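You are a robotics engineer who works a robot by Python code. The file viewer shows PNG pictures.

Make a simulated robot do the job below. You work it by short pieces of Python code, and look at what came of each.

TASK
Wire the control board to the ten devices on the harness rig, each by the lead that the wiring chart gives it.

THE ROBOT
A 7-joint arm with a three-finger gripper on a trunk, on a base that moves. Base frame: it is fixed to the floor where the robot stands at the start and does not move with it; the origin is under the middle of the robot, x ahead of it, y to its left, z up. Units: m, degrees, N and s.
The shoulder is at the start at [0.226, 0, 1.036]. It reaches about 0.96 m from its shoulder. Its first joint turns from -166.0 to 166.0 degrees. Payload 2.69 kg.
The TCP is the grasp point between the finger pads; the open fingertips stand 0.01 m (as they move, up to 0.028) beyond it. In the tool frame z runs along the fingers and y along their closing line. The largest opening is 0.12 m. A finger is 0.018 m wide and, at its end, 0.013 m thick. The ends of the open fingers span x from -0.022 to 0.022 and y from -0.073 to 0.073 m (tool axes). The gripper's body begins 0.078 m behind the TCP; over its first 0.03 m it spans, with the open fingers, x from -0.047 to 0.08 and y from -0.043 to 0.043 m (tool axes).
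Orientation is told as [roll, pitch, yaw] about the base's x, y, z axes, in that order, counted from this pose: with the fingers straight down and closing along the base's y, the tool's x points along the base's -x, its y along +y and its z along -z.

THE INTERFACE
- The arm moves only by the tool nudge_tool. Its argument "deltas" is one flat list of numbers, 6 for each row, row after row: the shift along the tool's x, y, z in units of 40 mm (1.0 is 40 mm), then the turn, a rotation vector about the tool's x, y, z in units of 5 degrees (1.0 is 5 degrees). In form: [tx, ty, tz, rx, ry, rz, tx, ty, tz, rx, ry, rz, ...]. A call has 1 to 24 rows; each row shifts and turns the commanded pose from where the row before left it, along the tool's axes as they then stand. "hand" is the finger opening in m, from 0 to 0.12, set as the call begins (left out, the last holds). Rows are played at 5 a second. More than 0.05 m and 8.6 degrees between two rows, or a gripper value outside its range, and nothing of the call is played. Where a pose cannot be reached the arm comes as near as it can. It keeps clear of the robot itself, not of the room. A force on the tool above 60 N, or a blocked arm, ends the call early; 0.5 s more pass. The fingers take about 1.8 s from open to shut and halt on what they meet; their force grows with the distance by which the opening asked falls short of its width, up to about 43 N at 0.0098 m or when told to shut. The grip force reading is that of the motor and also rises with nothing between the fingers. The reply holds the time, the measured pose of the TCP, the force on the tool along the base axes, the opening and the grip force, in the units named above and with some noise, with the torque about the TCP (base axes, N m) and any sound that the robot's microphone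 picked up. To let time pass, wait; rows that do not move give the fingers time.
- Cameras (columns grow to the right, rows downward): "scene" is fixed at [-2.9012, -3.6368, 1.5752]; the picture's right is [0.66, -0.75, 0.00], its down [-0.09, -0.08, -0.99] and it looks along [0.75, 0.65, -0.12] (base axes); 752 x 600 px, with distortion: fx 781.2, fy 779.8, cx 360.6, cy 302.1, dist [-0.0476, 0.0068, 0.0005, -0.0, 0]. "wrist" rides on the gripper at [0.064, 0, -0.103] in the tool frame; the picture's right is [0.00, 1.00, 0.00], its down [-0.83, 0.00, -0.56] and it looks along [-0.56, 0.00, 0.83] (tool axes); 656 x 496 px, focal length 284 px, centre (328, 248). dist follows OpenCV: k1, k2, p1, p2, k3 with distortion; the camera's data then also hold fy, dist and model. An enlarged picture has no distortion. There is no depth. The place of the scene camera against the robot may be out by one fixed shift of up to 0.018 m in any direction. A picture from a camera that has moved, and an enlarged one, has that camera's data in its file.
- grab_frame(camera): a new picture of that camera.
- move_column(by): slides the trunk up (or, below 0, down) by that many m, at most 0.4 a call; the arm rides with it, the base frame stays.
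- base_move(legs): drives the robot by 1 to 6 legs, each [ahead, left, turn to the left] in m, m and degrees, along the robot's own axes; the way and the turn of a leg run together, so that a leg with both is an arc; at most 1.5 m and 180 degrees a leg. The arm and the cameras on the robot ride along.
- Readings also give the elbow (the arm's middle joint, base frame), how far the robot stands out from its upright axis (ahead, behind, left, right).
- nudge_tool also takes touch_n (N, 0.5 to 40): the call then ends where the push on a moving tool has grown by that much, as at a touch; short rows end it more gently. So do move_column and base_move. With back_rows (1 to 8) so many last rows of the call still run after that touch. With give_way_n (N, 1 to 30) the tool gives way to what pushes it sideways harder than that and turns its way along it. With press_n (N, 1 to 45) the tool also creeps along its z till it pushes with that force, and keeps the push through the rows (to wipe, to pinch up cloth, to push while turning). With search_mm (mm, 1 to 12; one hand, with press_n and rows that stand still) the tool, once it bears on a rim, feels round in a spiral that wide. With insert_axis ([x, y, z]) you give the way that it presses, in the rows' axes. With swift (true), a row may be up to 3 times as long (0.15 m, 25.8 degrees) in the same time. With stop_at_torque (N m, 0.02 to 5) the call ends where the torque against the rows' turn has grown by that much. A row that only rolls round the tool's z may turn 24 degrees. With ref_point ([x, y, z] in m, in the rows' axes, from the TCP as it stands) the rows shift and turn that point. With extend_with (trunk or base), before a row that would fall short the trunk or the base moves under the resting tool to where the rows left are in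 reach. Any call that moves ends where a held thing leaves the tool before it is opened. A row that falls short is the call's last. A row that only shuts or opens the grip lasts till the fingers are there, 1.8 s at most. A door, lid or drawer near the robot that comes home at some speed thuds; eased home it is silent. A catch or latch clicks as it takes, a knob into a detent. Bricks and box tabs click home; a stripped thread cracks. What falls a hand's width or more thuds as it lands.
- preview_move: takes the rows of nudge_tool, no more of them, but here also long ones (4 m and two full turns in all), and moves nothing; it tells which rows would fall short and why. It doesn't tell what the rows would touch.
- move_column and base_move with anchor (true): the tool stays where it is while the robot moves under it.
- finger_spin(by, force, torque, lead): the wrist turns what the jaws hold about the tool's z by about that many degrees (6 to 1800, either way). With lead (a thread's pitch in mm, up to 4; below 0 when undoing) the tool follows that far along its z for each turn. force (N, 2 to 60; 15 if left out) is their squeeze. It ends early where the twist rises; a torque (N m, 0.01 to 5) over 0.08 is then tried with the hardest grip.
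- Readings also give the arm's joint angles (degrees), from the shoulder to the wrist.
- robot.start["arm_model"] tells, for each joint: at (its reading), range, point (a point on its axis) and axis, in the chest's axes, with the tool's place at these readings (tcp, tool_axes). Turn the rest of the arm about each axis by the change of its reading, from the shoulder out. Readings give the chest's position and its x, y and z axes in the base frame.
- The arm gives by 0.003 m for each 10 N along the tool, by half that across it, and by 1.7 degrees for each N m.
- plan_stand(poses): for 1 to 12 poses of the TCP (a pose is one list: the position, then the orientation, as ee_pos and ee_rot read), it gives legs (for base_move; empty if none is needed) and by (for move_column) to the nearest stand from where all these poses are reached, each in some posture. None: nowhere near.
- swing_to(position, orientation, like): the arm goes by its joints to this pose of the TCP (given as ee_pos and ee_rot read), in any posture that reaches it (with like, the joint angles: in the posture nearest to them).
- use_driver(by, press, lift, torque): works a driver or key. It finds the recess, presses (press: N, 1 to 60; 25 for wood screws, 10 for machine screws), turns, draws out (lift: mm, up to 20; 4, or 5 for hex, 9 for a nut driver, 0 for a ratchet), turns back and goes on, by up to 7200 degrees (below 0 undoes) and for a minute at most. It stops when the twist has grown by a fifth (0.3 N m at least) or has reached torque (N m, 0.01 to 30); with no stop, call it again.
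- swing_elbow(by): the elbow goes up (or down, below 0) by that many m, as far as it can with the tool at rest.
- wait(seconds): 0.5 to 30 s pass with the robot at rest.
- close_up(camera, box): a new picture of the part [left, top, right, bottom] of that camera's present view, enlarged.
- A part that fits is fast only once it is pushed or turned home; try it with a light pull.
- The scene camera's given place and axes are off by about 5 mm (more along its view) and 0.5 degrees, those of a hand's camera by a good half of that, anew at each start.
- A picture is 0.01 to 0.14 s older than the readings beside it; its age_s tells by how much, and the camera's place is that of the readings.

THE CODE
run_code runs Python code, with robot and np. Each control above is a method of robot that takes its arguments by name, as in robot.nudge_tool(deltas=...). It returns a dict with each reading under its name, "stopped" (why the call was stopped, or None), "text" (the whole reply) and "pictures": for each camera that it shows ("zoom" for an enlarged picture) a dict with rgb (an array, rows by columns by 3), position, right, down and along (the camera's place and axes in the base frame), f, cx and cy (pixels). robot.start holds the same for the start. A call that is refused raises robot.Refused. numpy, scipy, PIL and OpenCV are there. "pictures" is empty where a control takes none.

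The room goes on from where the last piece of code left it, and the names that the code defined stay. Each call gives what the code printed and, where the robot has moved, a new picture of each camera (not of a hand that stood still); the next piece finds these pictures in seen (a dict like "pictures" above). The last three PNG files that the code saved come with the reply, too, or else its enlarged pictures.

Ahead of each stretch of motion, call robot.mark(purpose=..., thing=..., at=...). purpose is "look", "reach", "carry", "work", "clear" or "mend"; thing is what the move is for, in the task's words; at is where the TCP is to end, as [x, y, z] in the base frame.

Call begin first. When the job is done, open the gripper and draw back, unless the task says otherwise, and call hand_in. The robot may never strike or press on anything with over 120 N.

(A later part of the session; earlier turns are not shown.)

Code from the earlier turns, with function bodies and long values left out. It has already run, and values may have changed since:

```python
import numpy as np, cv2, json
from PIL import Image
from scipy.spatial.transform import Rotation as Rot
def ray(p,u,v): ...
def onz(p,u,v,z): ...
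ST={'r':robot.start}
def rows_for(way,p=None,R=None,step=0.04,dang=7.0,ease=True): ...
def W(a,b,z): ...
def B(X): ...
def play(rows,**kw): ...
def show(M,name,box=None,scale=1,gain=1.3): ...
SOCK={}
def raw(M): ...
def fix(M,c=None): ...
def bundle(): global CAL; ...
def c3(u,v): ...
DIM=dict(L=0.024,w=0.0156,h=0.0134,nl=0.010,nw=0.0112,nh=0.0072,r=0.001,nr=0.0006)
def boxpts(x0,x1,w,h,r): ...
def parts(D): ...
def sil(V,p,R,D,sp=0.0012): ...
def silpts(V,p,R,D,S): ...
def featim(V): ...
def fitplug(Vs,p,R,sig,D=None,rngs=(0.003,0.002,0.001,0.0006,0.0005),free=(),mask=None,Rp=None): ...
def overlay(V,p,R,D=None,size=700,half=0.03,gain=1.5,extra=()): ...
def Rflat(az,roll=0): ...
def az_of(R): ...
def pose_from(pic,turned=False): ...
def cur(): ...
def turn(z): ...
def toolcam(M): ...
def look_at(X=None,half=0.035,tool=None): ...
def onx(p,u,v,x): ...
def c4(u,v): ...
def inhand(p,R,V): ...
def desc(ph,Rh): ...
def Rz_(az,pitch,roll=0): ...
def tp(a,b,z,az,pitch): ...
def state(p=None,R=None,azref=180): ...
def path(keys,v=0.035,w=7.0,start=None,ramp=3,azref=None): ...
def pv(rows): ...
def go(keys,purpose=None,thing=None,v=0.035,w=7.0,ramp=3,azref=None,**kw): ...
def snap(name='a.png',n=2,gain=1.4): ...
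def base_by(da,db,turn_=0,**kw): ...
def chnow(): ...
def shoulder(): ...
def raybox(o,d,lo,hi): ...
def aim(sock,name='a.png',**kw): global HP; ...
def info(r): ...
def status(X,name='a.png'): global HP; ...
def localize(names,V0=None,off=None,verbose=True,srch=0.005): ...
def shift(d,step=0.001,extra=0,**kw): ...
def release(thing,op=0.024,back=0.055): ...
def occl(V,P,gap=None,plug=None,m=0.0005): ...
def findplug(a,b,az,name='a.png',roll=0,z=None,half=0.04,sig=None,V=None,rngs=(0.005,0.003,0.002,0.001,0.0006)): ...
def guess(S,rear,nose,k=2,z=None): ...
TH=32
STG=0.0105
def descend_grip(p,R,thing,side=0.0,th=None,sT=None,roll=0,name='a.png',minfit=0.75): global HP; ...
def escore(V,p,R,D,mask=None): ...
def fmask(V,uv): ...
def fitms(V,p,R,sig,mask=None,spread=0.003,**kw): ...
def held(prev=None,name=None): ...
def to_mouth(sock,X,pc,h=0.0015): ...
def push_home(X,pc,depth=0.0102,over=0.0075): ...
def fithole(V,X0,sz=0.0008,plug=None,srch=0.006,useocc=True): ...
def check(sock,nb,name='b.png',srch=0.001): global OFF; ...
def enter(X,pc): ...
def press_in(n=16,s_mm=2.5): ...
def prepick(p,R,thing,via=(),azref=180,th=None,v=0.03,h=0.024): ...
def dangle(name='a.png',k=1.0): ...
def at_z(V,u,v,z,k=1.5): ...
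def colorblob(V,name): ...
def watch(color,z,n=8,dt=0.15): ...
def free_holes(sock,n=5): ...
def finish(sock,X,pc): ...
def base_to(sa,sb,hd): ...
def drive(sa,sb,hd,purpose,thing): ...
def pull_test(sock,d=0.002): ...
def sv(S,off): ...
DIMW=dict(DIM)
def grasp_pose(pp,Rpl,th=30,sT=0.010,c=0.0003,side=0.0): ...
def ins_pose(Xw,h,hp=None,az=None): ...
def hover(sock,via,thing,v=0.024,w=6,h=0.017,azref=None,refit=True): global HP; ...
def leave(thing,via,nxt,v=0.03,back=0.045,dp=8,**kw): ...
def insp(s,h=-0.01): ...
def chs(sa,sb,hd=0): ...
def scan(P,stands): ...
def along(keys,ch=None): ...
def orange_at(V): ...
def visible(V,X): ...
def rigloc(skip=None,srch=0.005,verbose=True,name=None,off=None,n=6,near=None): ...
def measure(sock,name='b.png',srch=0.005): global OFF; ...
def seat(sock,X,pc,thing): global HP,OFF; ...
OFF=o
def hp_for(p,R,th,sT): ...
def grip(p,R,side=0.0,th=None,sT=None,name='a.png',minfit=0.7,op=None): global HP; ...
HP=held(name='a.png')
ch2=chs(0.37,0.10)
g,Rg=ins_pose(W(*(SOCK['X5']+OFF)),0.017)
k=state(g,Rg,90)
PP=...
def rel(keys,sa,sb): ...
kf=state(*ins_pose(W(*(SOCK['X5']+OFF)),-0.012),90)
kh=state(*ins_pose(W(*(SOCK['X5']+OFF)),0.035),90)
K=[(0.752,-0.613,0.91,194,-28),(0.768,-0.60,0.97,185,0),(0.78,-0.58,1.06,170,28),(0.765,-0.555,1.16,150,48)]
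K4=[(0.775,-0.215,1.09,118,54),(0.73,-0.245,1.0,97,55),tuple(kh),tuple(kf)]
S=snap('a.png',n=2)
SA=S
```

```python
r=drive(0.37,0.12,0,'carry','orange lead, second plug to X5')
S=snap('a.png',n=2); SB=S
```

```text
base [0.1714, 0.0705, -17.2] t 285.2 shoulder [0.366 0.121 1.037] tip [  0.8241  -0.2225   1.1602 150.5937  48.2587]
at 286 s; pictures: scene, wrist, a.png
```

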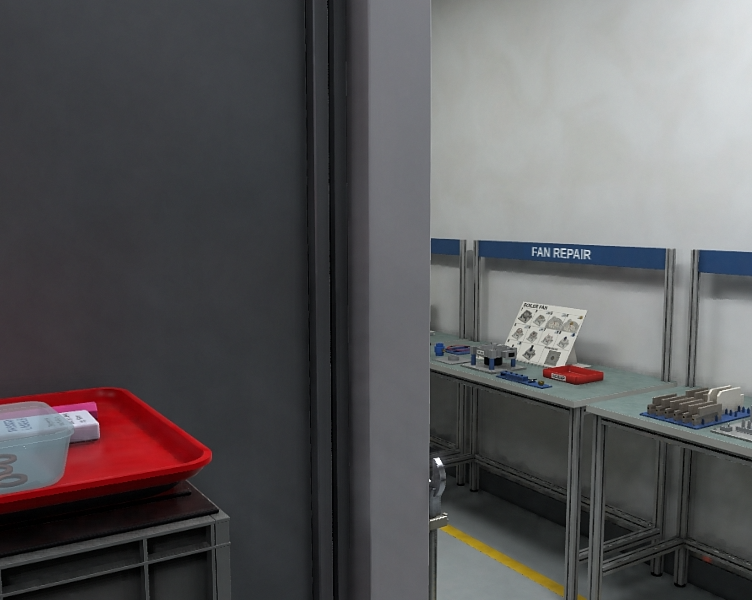

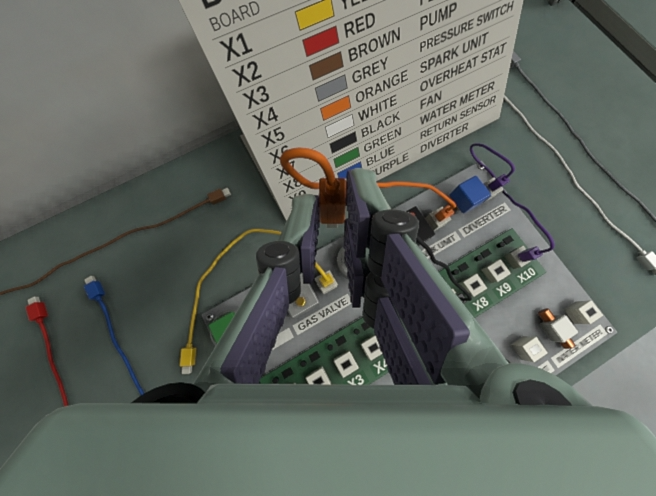

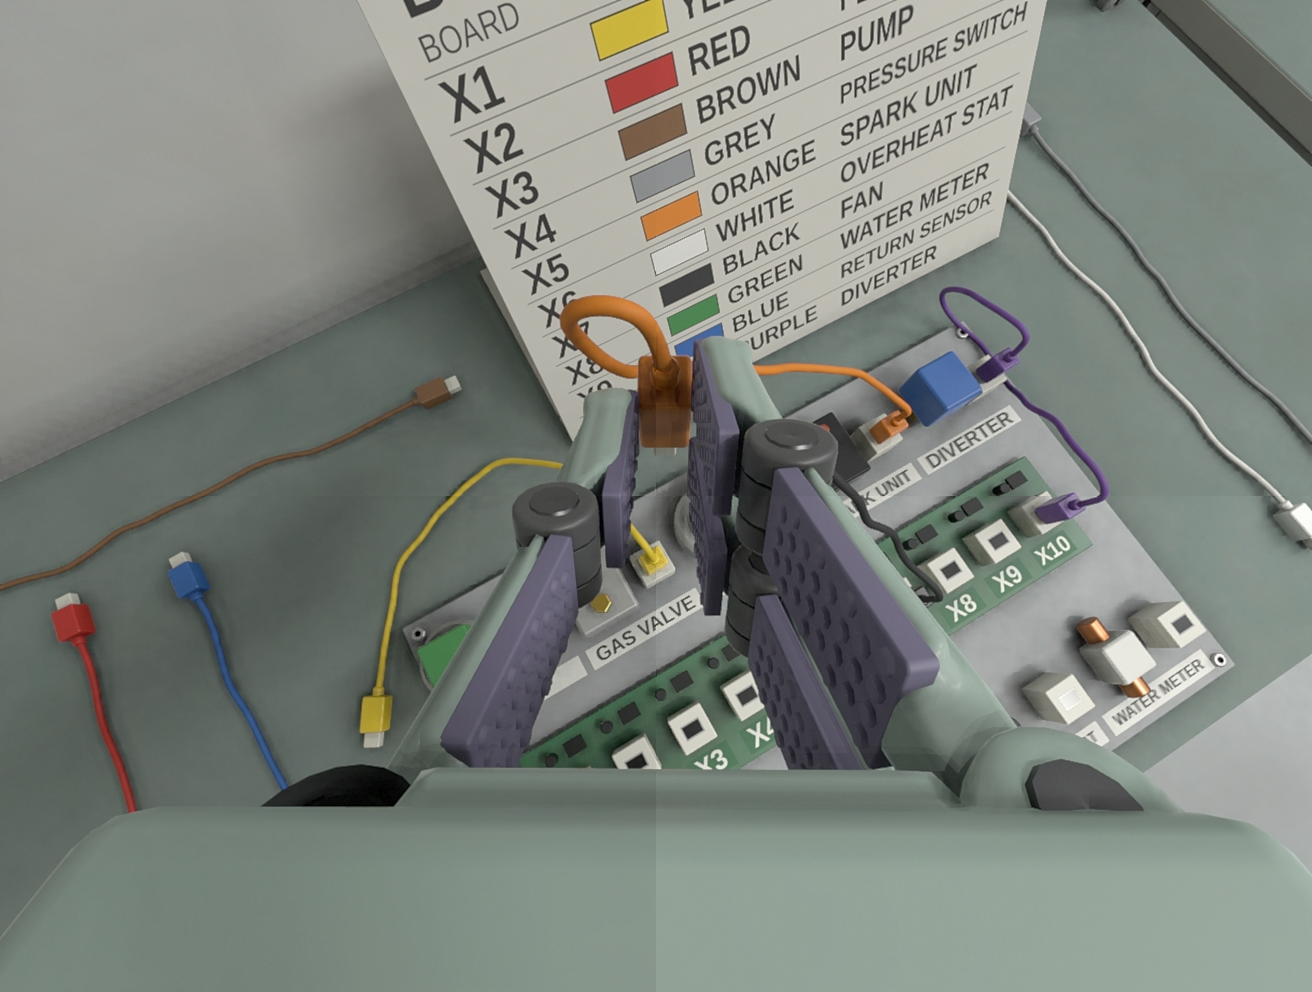

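```python
def tri(V1,u1,V2,curve):
    C=np.array(curve,float); t=np.r_[0,np.cumsum(np.linalg.norm(np.diff(C,axis=0),axis=1))]; ts=np.linspace(0,t[-1],200); P=np.c_[np.interp(ts,t,C[:,0]),np.interp(ts,t,C[:,1])]
    d1=ray(V1,*u1); d1=d1/np.linalg.norm(d1); out=[]
    for q in P:
        d2=ray(V2,*q); d2=d2/np.linalg.norm(d2); s=np.linalg.lstsq(np.c_[d1,-d2],V2['position']-V1['position'],rcond=None)[0]
        X1=V1['position']+d1*s[0]; X2=V2['position']+d2*s[1]; out.append((np.linalg.norm(X1-X2),B((X1+X2)/2)))
    e,X=min(out,key=lambda x:x[0]); return X.round(3),round(e*1000,1)
leg=[(330,768),(260,760),(180,770),(100,772),(50,762),(0,742)]
for u in ((935,598),(915,568),(890,545),(865,520),(840,485)): print(u,tri(SB,u,SA,leg))
o=rigloc(None,near=SOCK['X5'],srch=0.008)
for z in (1.0,1.02,1.04,1.06): print(z,B(onz(SA,0,650,z)).round(3),B(onz(SA,0,742,z)).round(3))
```

```text
(935, 598) (array([ 0.735, -0.345,  0.976]), np.float64(23.3))
(915, 568) (array([ 0.744, -0.345,  0.971]), np.float64(4.5))
(890, 545) (array([ 0.761, -0.333,  0.988]), np.float64(0.1))
(865, 520) (array([ 0.779, -0.31 ,  1.031]), np.float64(0.1))
(840, 485) (array([ 0.797, -0.297,  1.057]), np.float64(0.2))
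offset mm [-0.9 -3.5  2. ] sd/0.1mm [0.13 0.19 0.31] [('X9', 0.86, 0.56), ('SPARK UNIT', 0.98, 0.53), ('WATER METER', 0.86, 0.43)]
1.0 [ 0.877 -0.238  1.   ] [ 0.833 -0.228  1.   ]
1.02 [ 0.866 -0.258  1.02 ] [ 0.825 -0.248  1.02 ]
1.04 [ 0.855 -0.277  1.04 ] [ 0.817 -0.268  1.04 ]
1.06 [ 0.844 -0.296  1.06 ] [ 0.81  -0.288  1.06 ]
at 286 s; pictures: 1334_zoom.png, 1336_zoom.png, 1338_zoom.png
```

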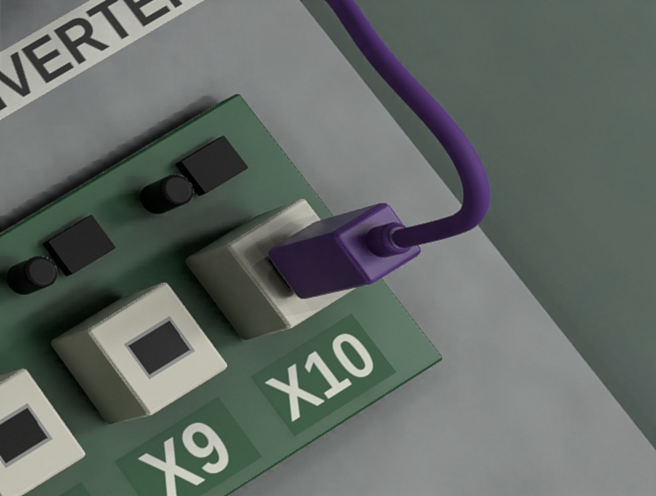

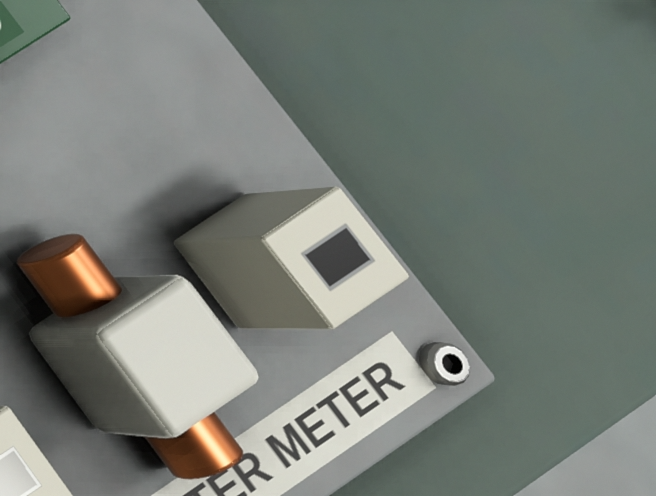

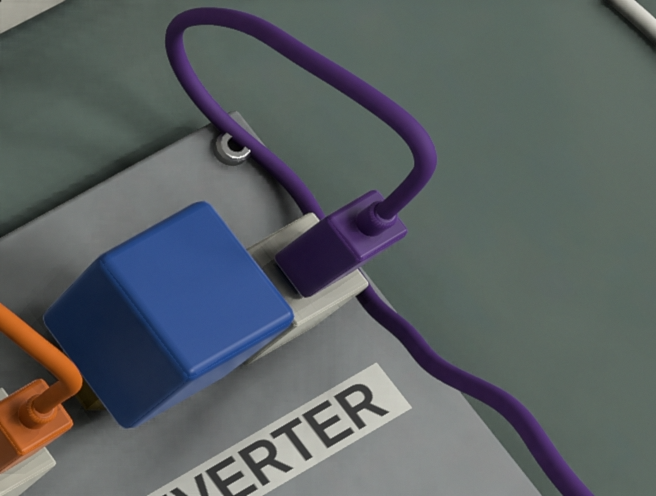

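```python
OFF=(o+np.array([0,-0.004,-0.001]))/2
r=hover('X5',[(0.775,-0.215,1.11,122,54),(0.73,-0.24,1.01,98,55)],'orange lead, second plug to X5',azref=120)
if r is not None:
    S=snap('a.png',n=2)
    X,pc=measure('X5')
```

```text
in hand {'pos': [12.1, -0.5, 26.1], 'theta': np.float64(38.9), 'yaw': np.float64(1.8), 'roll': np.float64(-1.1)} 0.88 0.88
15 rows; t 289.9 tip [ 0.7187 -0.2643  0.9427 90.8403 50.9402] F [-0.3, -0.9, 0.2] gap 0.0139 39.7 q [91.4, 108.4, -88.0, 123.4, -117.9, 107.7, 117.0]  []
offset mm [-3.  -0.9 -1.3] sd/0.1mm [0.06 0.06 0.09] [('RETURN SENSOR', 1.0, 0.34), ('FAN', 0.95, 0.85), ('GAS VALVE', 1.0, 0.69), ('FLOW SENSOR', 1.0, 0.64), ('X8', 0.61, 0.09)]
in hand {'pos': [11.7, -0.4, 28.2], 'theta': np.float64(36.4), 'yaw': np.float64(1.3), 'roll': np.float64(-0.4)} 0.8 | hole [ 0.7169 -0.27    0.8997] vs map [-2.2 -0.8 -1.3] fit 0.64 | nose-hole mm [ 1.5 -0.2 18.6] axis [-0.024  0.047 -0.999]
at 290 s; pictures: scene, wrist, a.png, b.png
```

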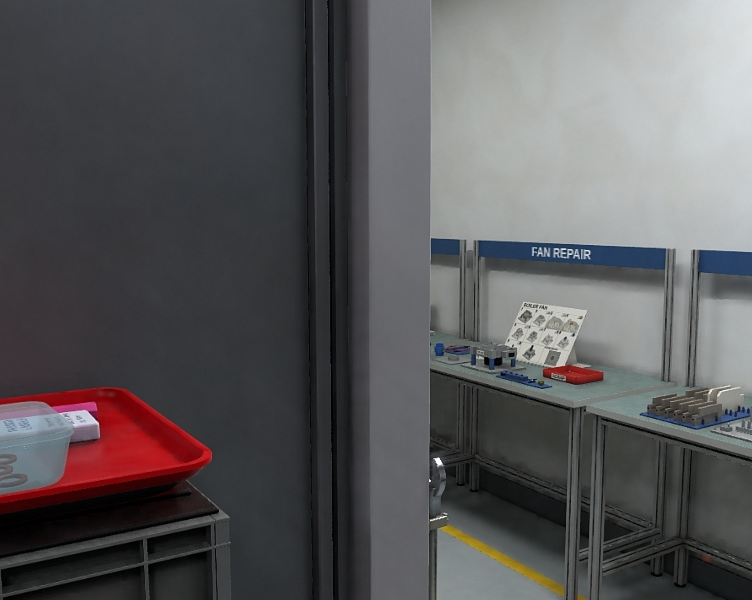

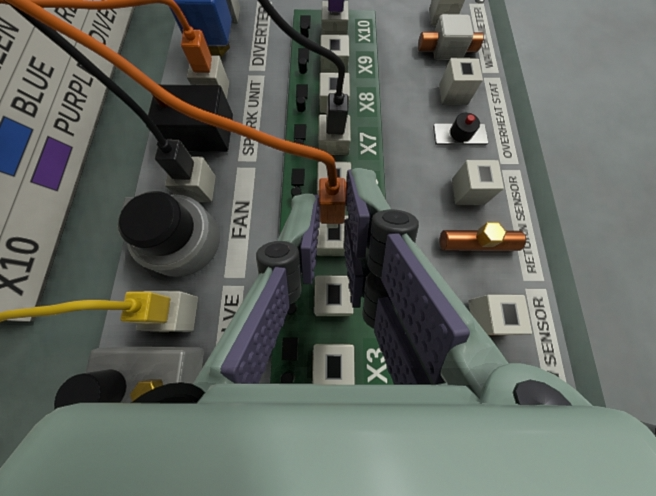

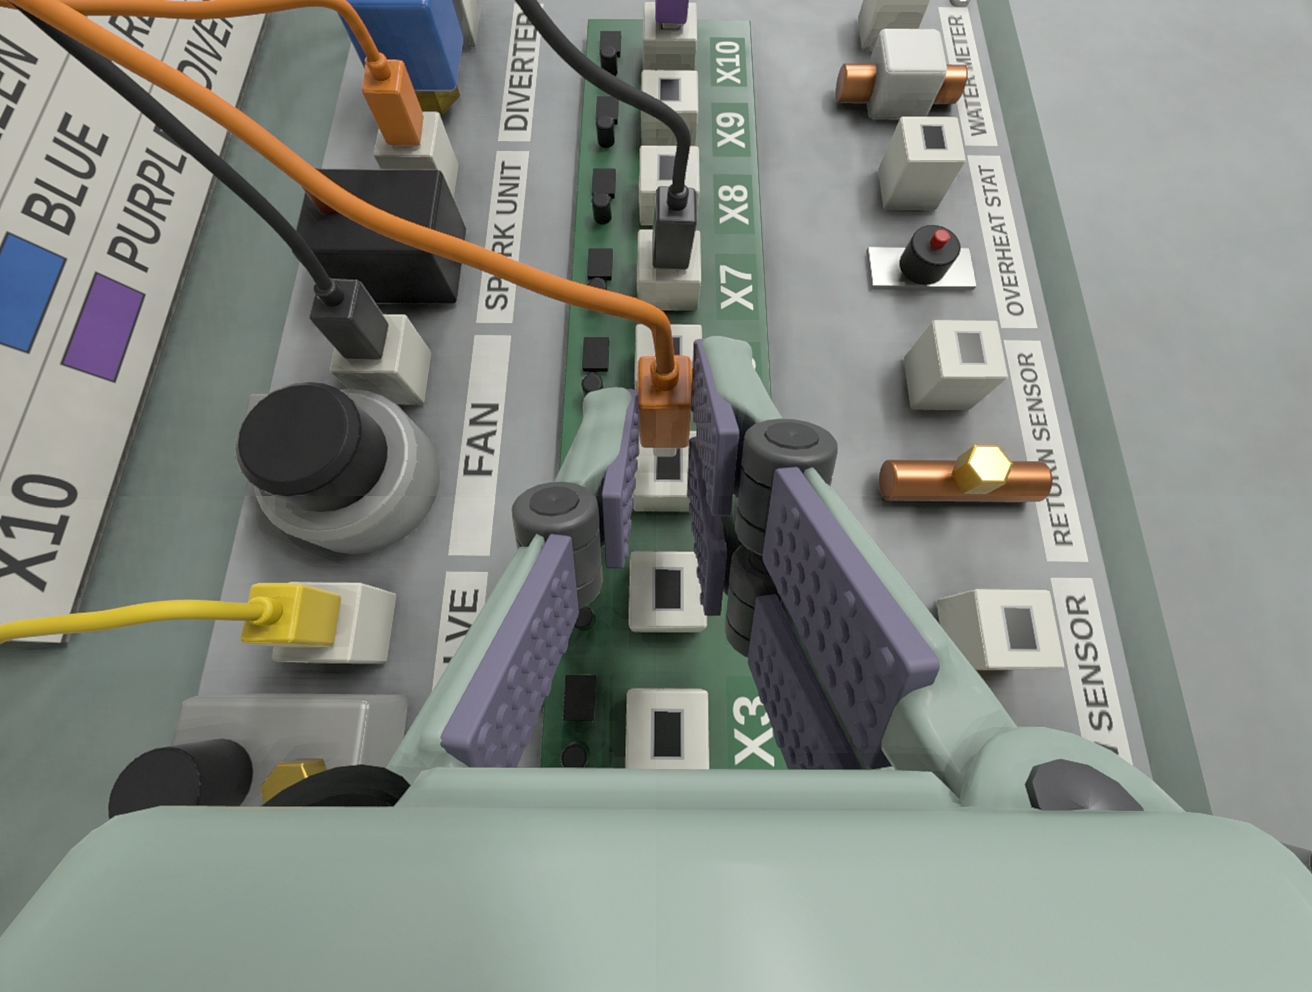

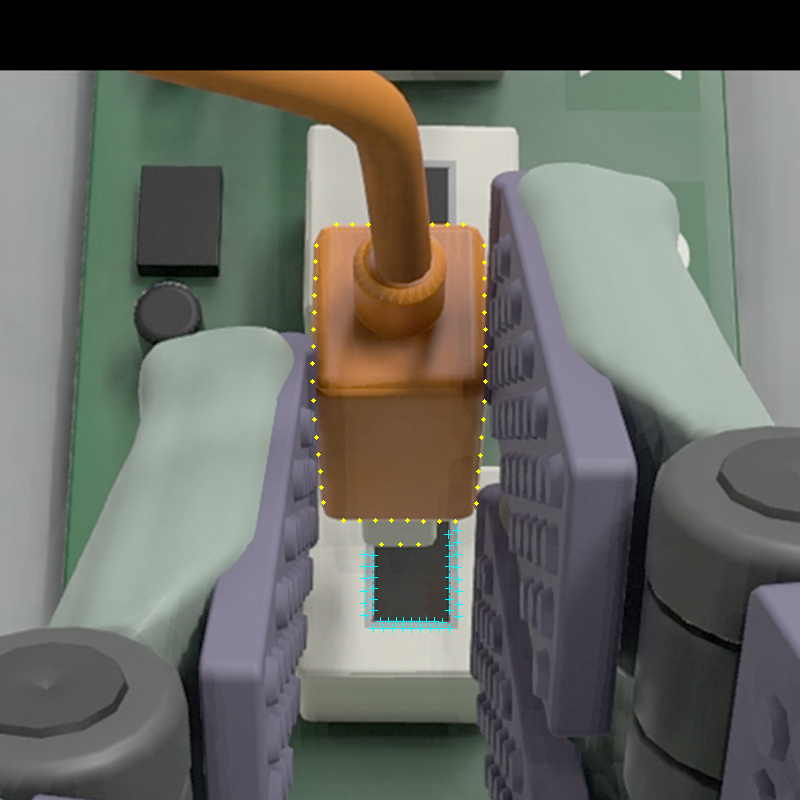

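```python
print(seat('X5',X,pc,'orange lead into X5'))
```

```text
offset mm [-1.3 -0.7 -2.2] sd/0.1mm [0.07 0.07 0.1 ] [('RETURN SENSOR', 1.0, 0.25), ('FAN', 0.97, 0.68), ('GAS VALVE', 1.0, 0.51), ('FLOW SENSOR', 1.0, 0.49)]
in hand {'pos': [11.4, -0.3, 28.8], 'theta': np.float64(36.1), 'yaw': np.float64(1.0), 'roll': np.float64(0.3)} 0.9 | hole [ 0.7185 -0.2698  0.8988] vs map [-0.6 -0.5 -2.2] fit 0.43 | nose-hole mm [-0.8  0.4  5.6] axis [-0.019  0.004 -1.   ]
mouth F [1.8, 1.0, 2.9] 
({'time_s': 297.0, 'wrist_force': [-0.4, 0.9, 3.2], 'mean force': [1.23, 1.7, 8.53], 'moment': [-0.03, 0.04, -0.02], 'finger_gap': 0.0139, 'grip_force': 38.8, 'stopped': 'stopped in row 3: it sank and bears again, or is held from two sides; the commanded pose is now the measured one'}, ['the tool went since the first touch: [0.0011, 0.0031, -0.0103]', 'heard: snap', 'stopped in row 3: it sank and bears again, or is held from two sides; the commanded pose is now the measured one']) moved [  2.1   3.  -10.5]
pull: force [0.13, 0.76, -8.47] gap 0.0139 []
SEATED X5
True
at 298 s; pictures: scene, wrist, b.png, c.png
```

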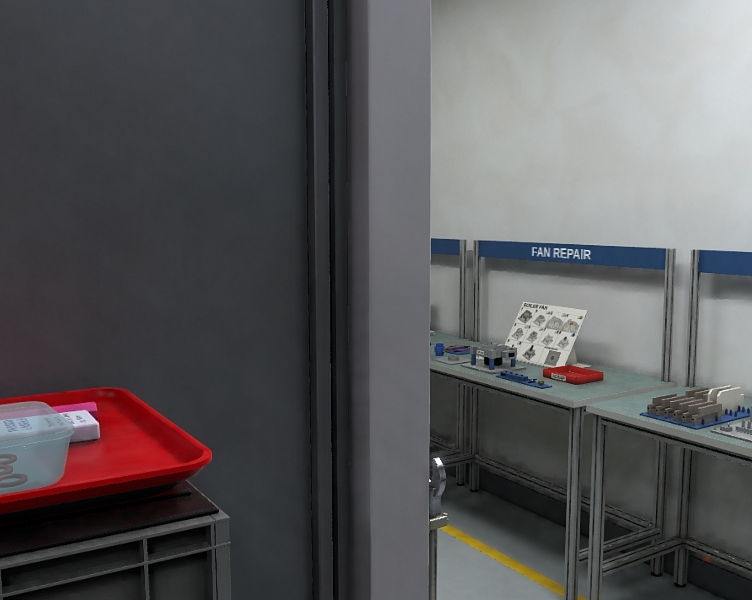

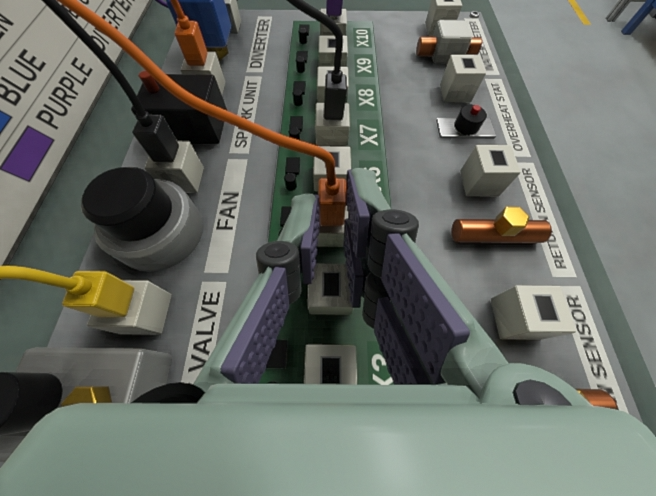

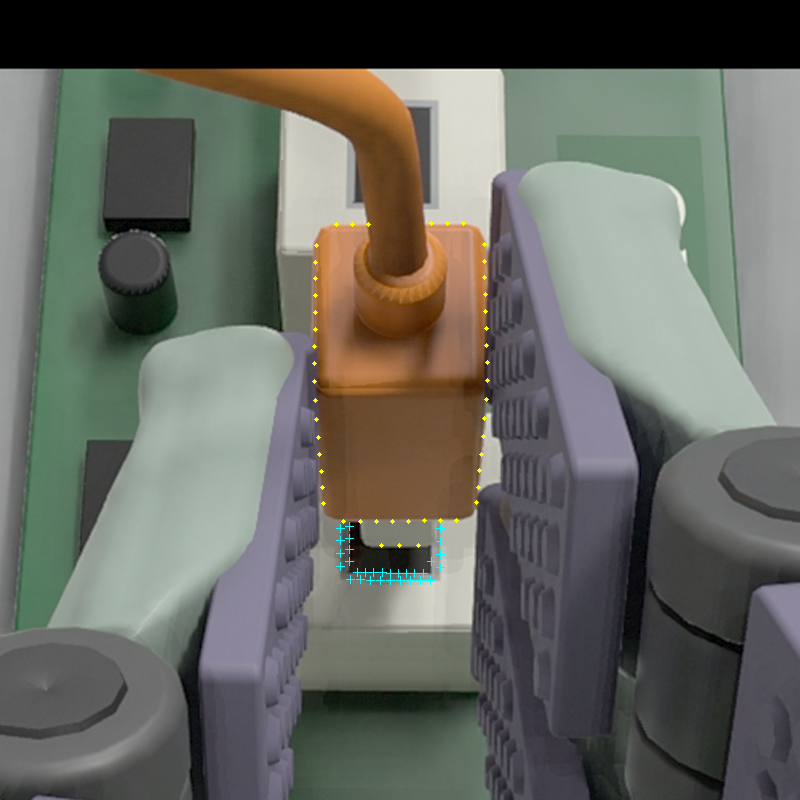

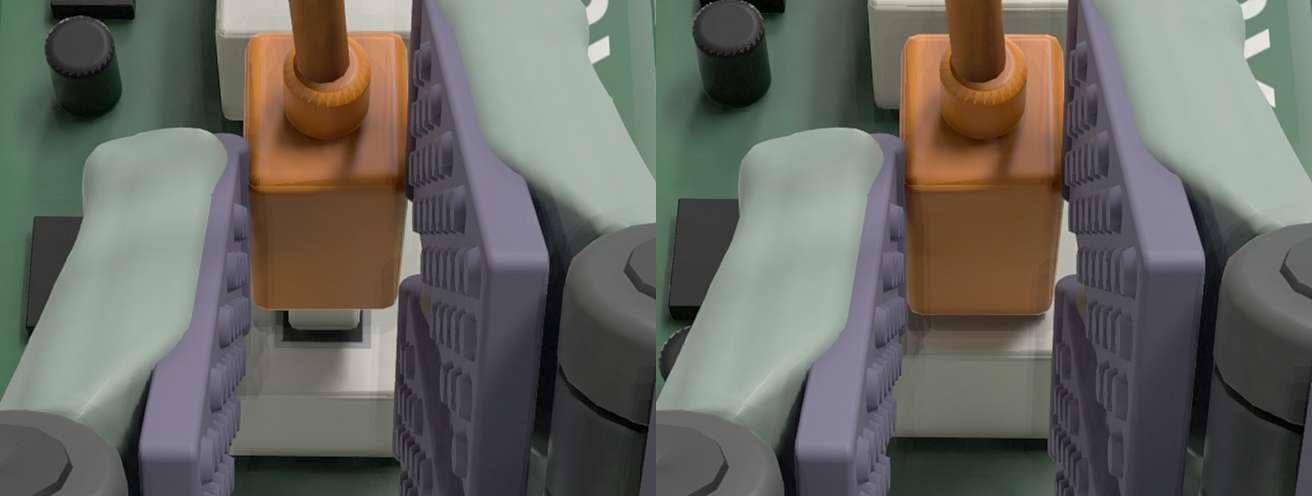

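```python
DIM.update(DIMW)
print(guess(SB,(418,398),(455,383),k=1))
K=[(0.75,-0.16,1.02,118,45),(0.87,-0.08,1.06,190,22),(1.025,-0.115,0.985,258,-14)]
along(K+[(1.04,-0.128,0.873,268,-32)])
r=leave('orange lead',K,'brown lead, right plug',dp=2)
if r is not None: AZ=180; S=snap('a.png',n=2)
```

```text
(np.float64(1.0415464985642282), np.float64(-0.11922388704481685), np.float64(-94.16653450323417))
(0.75, -0.16, 1.02, 118, 45) 7 [92, 105, -65, 131, -108, 108, 97]
(0.87, -0.08, 1.06, 190, 22) 14 [75, 99, -57, 96, -83, 100, 16]
(1.025, -0.115, 0.985, 258, -14) 7 [23, 106, -85, 15, -105, 107, -89]
(1.04, -0.128, 0.873, 268, -32) 15 [33, 97, -94, 46, -113, 100, -78]
NOT RUN 31 would fall short: row 16 (row 16: the arm is stretched; short by 0.007 m and 2.0 degrees; no clear posture reaches the last pose from here; it does with the base 0.1 m ahead and 0.0 to the left; it does with the tool turned by [-7.0, -13.0, 4.0] degrees about the base axes; with extend_with the robot looks for a place from which the rows are in reach)
at 300 s; pictures: scene, wrist
```

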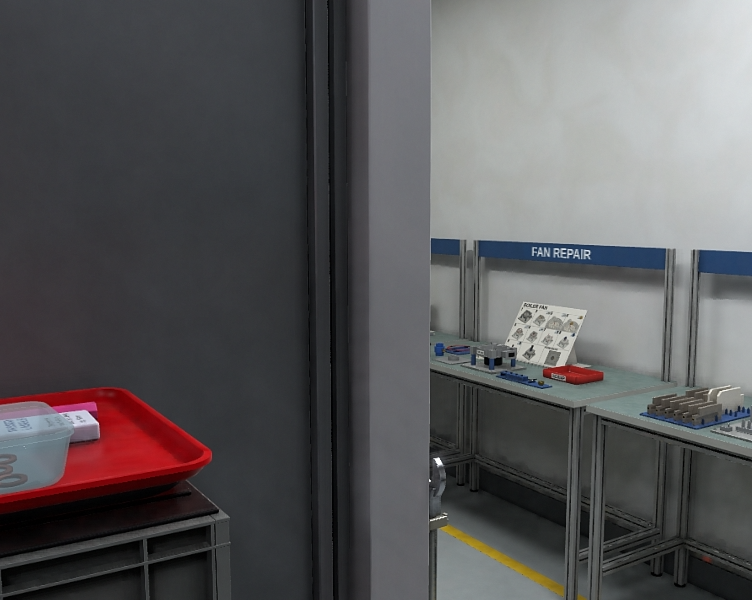

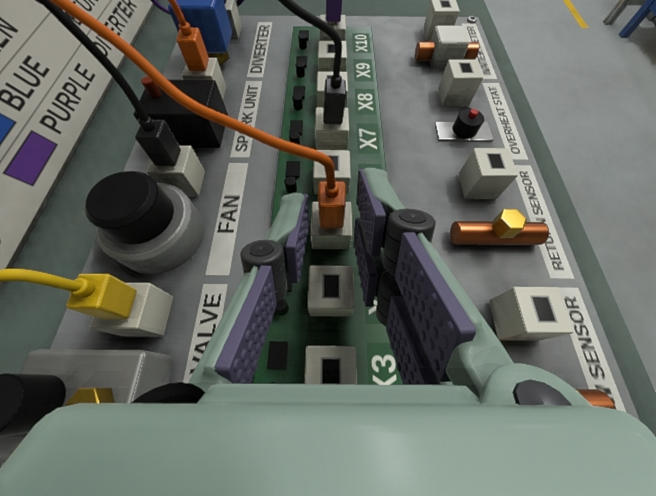

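```python
p,R=cur(); k=state(p-R[:,2]*0.045+[0,0,0.006],R,90); k[4]-=2
K=[k,(0.75,-0.16,1.02,118,45),(0.87,-0.08,1.05,192,20),(1.01,-0.112,0.96,262,-20)]
r=go(K,'reach','brown lead, right plug',v=0.03,azref=90)
if r is not None: AZ=180; S=snap('a.png',n=2)
```

```text
32 rows; t 308.4 tip [  1.0129  -0.1137   0.9605 262.4427 -20.0171] F [0.5, -0.4, -0.1] gap 0.0241 0.1 q [34.7, 105.7, -91.7, 42.0, -97.8, 105.8, -77.9]  []
at 308 s; pictures: scene, wrist, a.png
```

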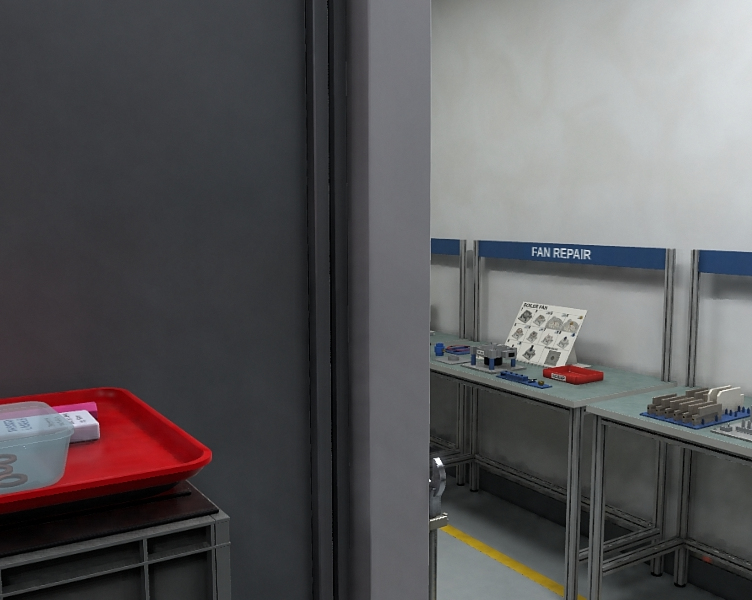

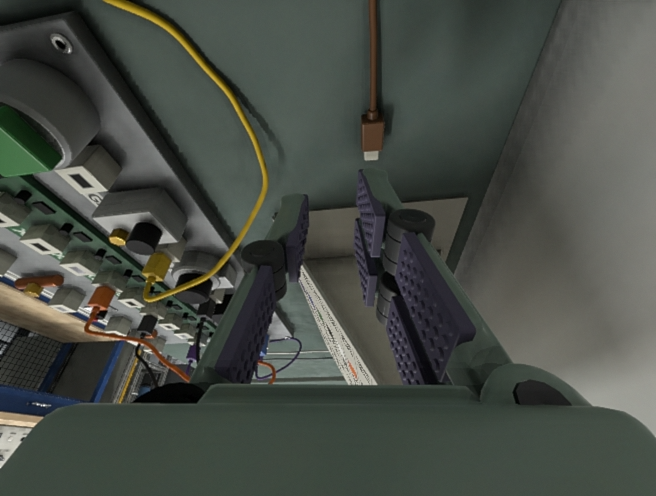

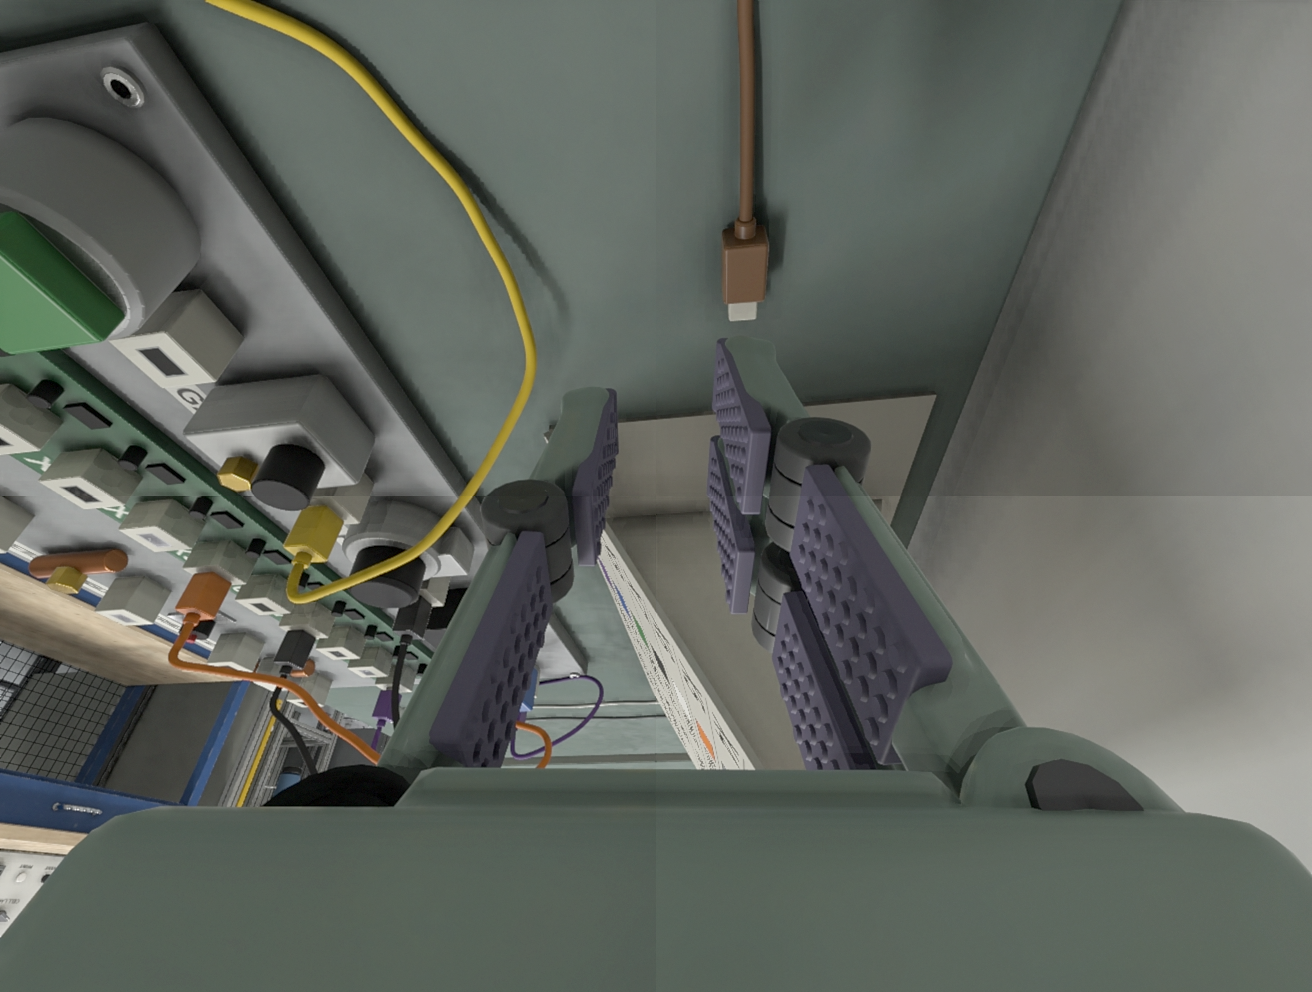

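```python
def grip(p,R,side=0.0,th=None,sT=None,name='a.png',minfit=0.7,op=None):
    global HP
    th=th or TH; sT=sT or STG
    V=look_at(p+R[:,0]*0.012,0.03)
    p,R,D,inf=fitms(V,p,R,[.005,.005,.003,.02,.02,.1],mask=fmask,spread=0.006)
    V=look_at(p+R[:,0]*0.012,0.025)
    p,R,D,inf=fitms(V,p,R,[.003,.003,.003,.02,.02,.1],mask=fmask,spread=0.001)
    im1=overlay(V,p,R,size=600)
    g,Rg=grasp_pose(p,R,th=th,sT=sT+0.0005,c=-0.0008,side=side); pc,Rc=V['pose']
    print('to go',(1000*B(g-pc)).round(1),'turn',np.degrees(Rot.from_matrix(Rc.T@Rg).magnitude()).round(1),'fit',round(inf['inl'],2),round(inf['score'],2),'plug',B(p).round(4),'up',R[2].round(2))
    if inf['inl']<minfit or inf['score']<0.5 or np.linalg.norm((g-pc)[:2])>0.015:
        Image.fromarray(im1).save(name); print('NOT GRIPPED'); return False
    rows=np.vstack([rows_for([(g+[0,0,0.013],Rg,0.005),(g+[0,0,0.004],Rg,0.0045),(g,Rg,0.002)],pc,Rc,dang=2),np.zeros((2,6))])
    r=play(rows,touch_n=7); F=r.get('mean force') or r['wrist_force']; print((r['stopped'] or '')[:20],'F',F)
    pc2,Rc2=cur(); pg=pc2+Rc2@(Rg.T@(p-g))
    V=look_at(tool=[0.004,0,0.028],half=0.026); p2,R2,D,inf=fitms(V,pg,R,[.003,.003,.003,.02,.02,.1],mask=fmask,spread=0.003)
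    dl=grasp_pose(p2,R2,th=th,sT=sT,c=0)[0]-V['pose'][0]; n=Rflat(az_of(R2))[:,0]; al=dl@n; lat=dl@np.cross([0,0,1],n); touch=F[2]>=1.0 or bool(r['stopped'])
    print('left: along',round(al*1000,1),'across',round(lat*1000,1),'z',round(dl[2]*1000,1),round(inf['inl'],2),round(inf['score'],2),desc(*inhand(p2,R2,V)))
    ST['p2']=(p2,R2,V)
    if abs(al)>0.005 or abs(lat)>0.0035 or dl[2]<-0.004 or inf['score']<0.5:
        Image.fromarray(np.hstack([im1,overlay(V,p2,R2,size=600)])).save(name); print('NOT GRIPPED'); return False
    if al>0.0012 or (dl[2]<-0.0012 and not touch):
        d=n*max(al,0)+[0,0,0 if touch else min(dl[2],0)]
        r=play(np.vstack([rows_for([(pc2+d,Rc2,0.0015)],pc2,Rc2),np.zeros((2,6))]))
        pc3,Rc3=cur(); V=look_at(tool=[0.004,0,0.028],half=0.026); p2,R2,D,inf=fitms(V,p2,R2,[.003,.003,.003,.02,.02,.1],mask=fmask,spread=0.003)
        print('deeper',r.get('mean force'),desc(*inhand(p2,R2,V)))
    ph,Rh=inhand(p2,R2,V); t_=np.arctan2(Rh[2,0],-Rh[0,0])
    r=play(np.zeros((1,6)),hand=0.004); print(info(r))
    ph[1]=-0.0003; Rh=np.c_[[-np.cos(t_),0,np.sin(t_)],[0,1,0],[-np.sin(t_),0,-np.cos(t_)]]; HP=(ph,Rh)
    V=look_at(tool=[0.004,0,0.028],half=0.026); pc,Rc=V['pose']
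    p,R,D,inf=fitms(V,pc+Rc@ph,Rc@Rh,[.002,.0005,.002,.03,.03,.03],spread=0.003); HP=inhand(p,R,V); print('in hand',desc(*HP),round(inf['inl'],2),round(inf['score'],2))
    Image.fromarray(np.hstack([im1,overlay(V,p,R,size=600)])).save(name)
    return -0.0011<r['finger_gap']-DIM['w']<0.0014
a,b,az=guess(S,(745,238),(742,312),k=1); print(a,b,az)
p,R,V=findplug(a,b,az,name='b.png')
r=prepick(p,R,'brown lead, right plug',azref=265)
if r is not None: print(grip(p,R))
```

```text
1.040726001802497 -0.11903995638390719 -92.31266328569347
plug [ 1.041  -0.1193  0.866 ] az -92.6 up [ 0.02 -0.01  1.  ] fit 0.97 64
5 rows; t 309.7 tip [  1.0415  -0.1316   0.8963 267.1041 -31.9157] F [0.9, 0.1, -0.9] gap 0.0241 0.1 q [31.4, 101.1, -99.9, 43.2, -106.4, 98.6, -78.2]  []
to go [  0.4   2.3 -24.2] turn 0.2 fit 1.0 0.85 plug [ 1.0424 -0.1183  0.868 ] up [ 0.01 -0.    1.  ]
 F [-0.29, 0.22, 1.78]
left: along 0.4 across -0.1 z -0.1 1.0 0.84 {'pos': [11.2, -0.3, 27.0], 'theta': np.float64(31.5), 'yaw': np.float64(-0.3), 'roll': np.float64(0.6)}
({'time_s': 312.7, 'wrist_force': [1.5, -0.7, 2.2], 'mean force': [0.71, -0.74, 1.75], 'moment': [-0.03, -0.03, 0.01], 'finger_gap': 0.0161, 'grip_force': 41.7}, [])
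in hand {'pos': [10.0, -0.3, 28.6], 'theta': np.float64(30.8), 'yaw': np.float64(0.1), 'roll': np.float64(0.8)} 0.96 0.8
True
at 313 s; pictures: scene, wrist, b.png, a.png
```

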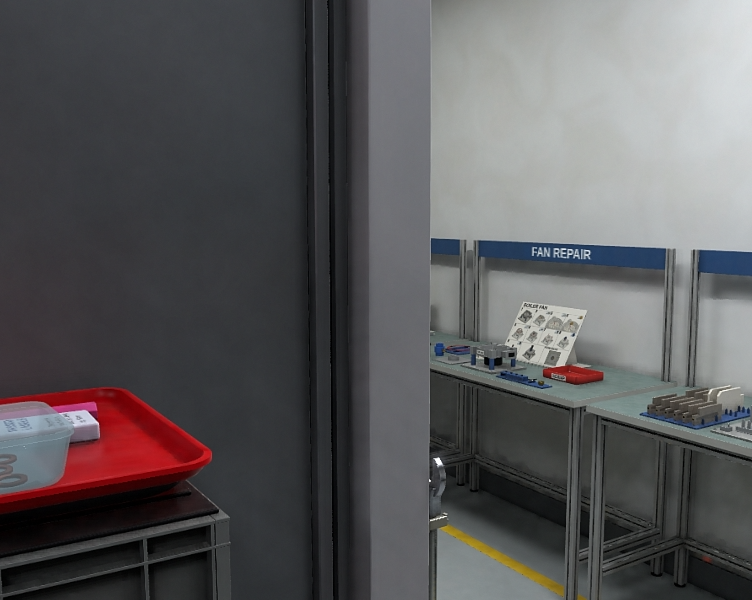

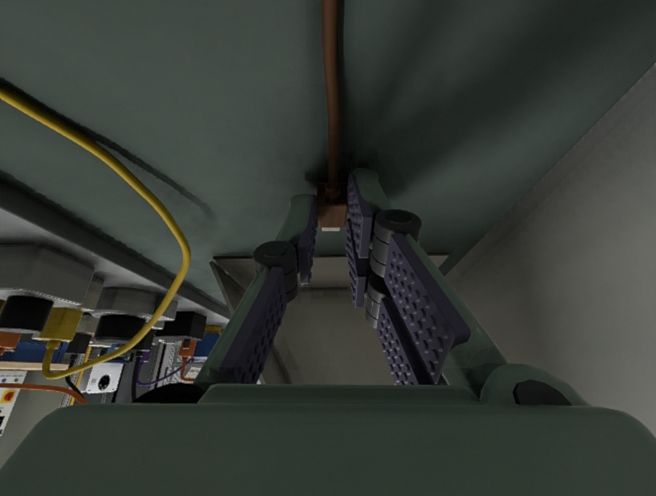

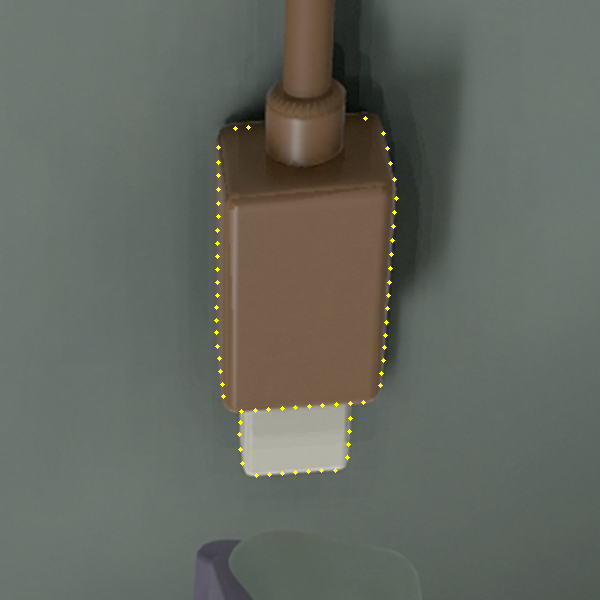

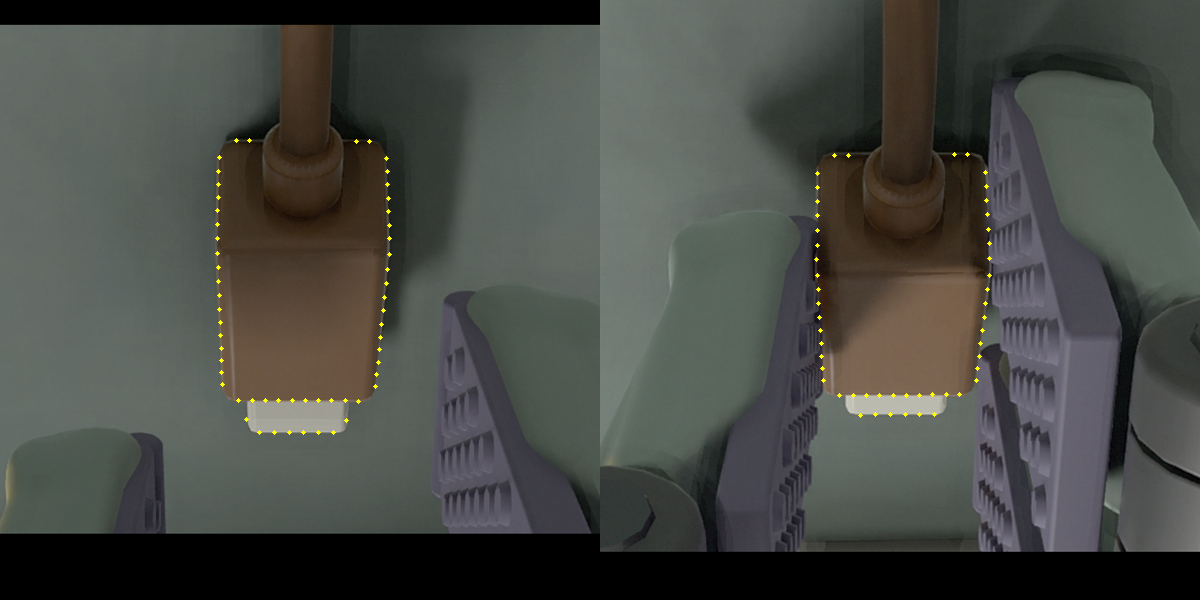

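```python
Vx=look_at(W(*(SOCK['GAS VALVE']+OFF))+[0,0,0.008],0.025); show(Vx,'c.png',gain=2.2)
K=[(1.04,-0.115,0.915,267,-25),(1.02,-0.03,1.02,258,8),(1.0,0.09,1.14,238,40),(0.99,0.19,1.255,212,57),(0.90,0.15,1.285,192,60),(0.745,0.06,1.25,180,60)]
along(K)
r=go(K,'carry','brown lead to PUMP',v=0.028,w=6,azref=260)
if r is not None: S=snap('a.png',n=2); V=dangle('b.png')
```

```text
(1.04, -0.115, 0.915, 267, -25) 12 [31, 100, -89, 40, -110, 103, -82]
(1.02, -0.03, 1.02, 258, 8) 5 [32, 107, -77, 28, -85, 110, -76]
(1.0, 0.09, 1.14, 238, 40) 15 [45, 98, -48, 64, -78, 97, -29]
(0.99, 0.19, 1.255, 212, 57) 20 [34, 93, -30, 88, -109, 95, 12]
(0.9, 0.15, 1.285, 192, 60) 13 [45, 100, -32, 106, -110, 102, 39]
(0.745, 0.06, 1.25, 180, 60) 11 [75, 102, -22, 128, -89, 103, 55]
33 rows; t 320.2 tip [  0.7431   0.0602   1.2486 180.5651  59.6513] F [0.0, -1.2, -0.7] gap 0.0161 42.8 q [81.3, 105.2, -24.3, 127.2, -85.9, 96.1, 55.0]  []
at 324 s; pictures: scene, wrist, c.png, a.png, b.png
```

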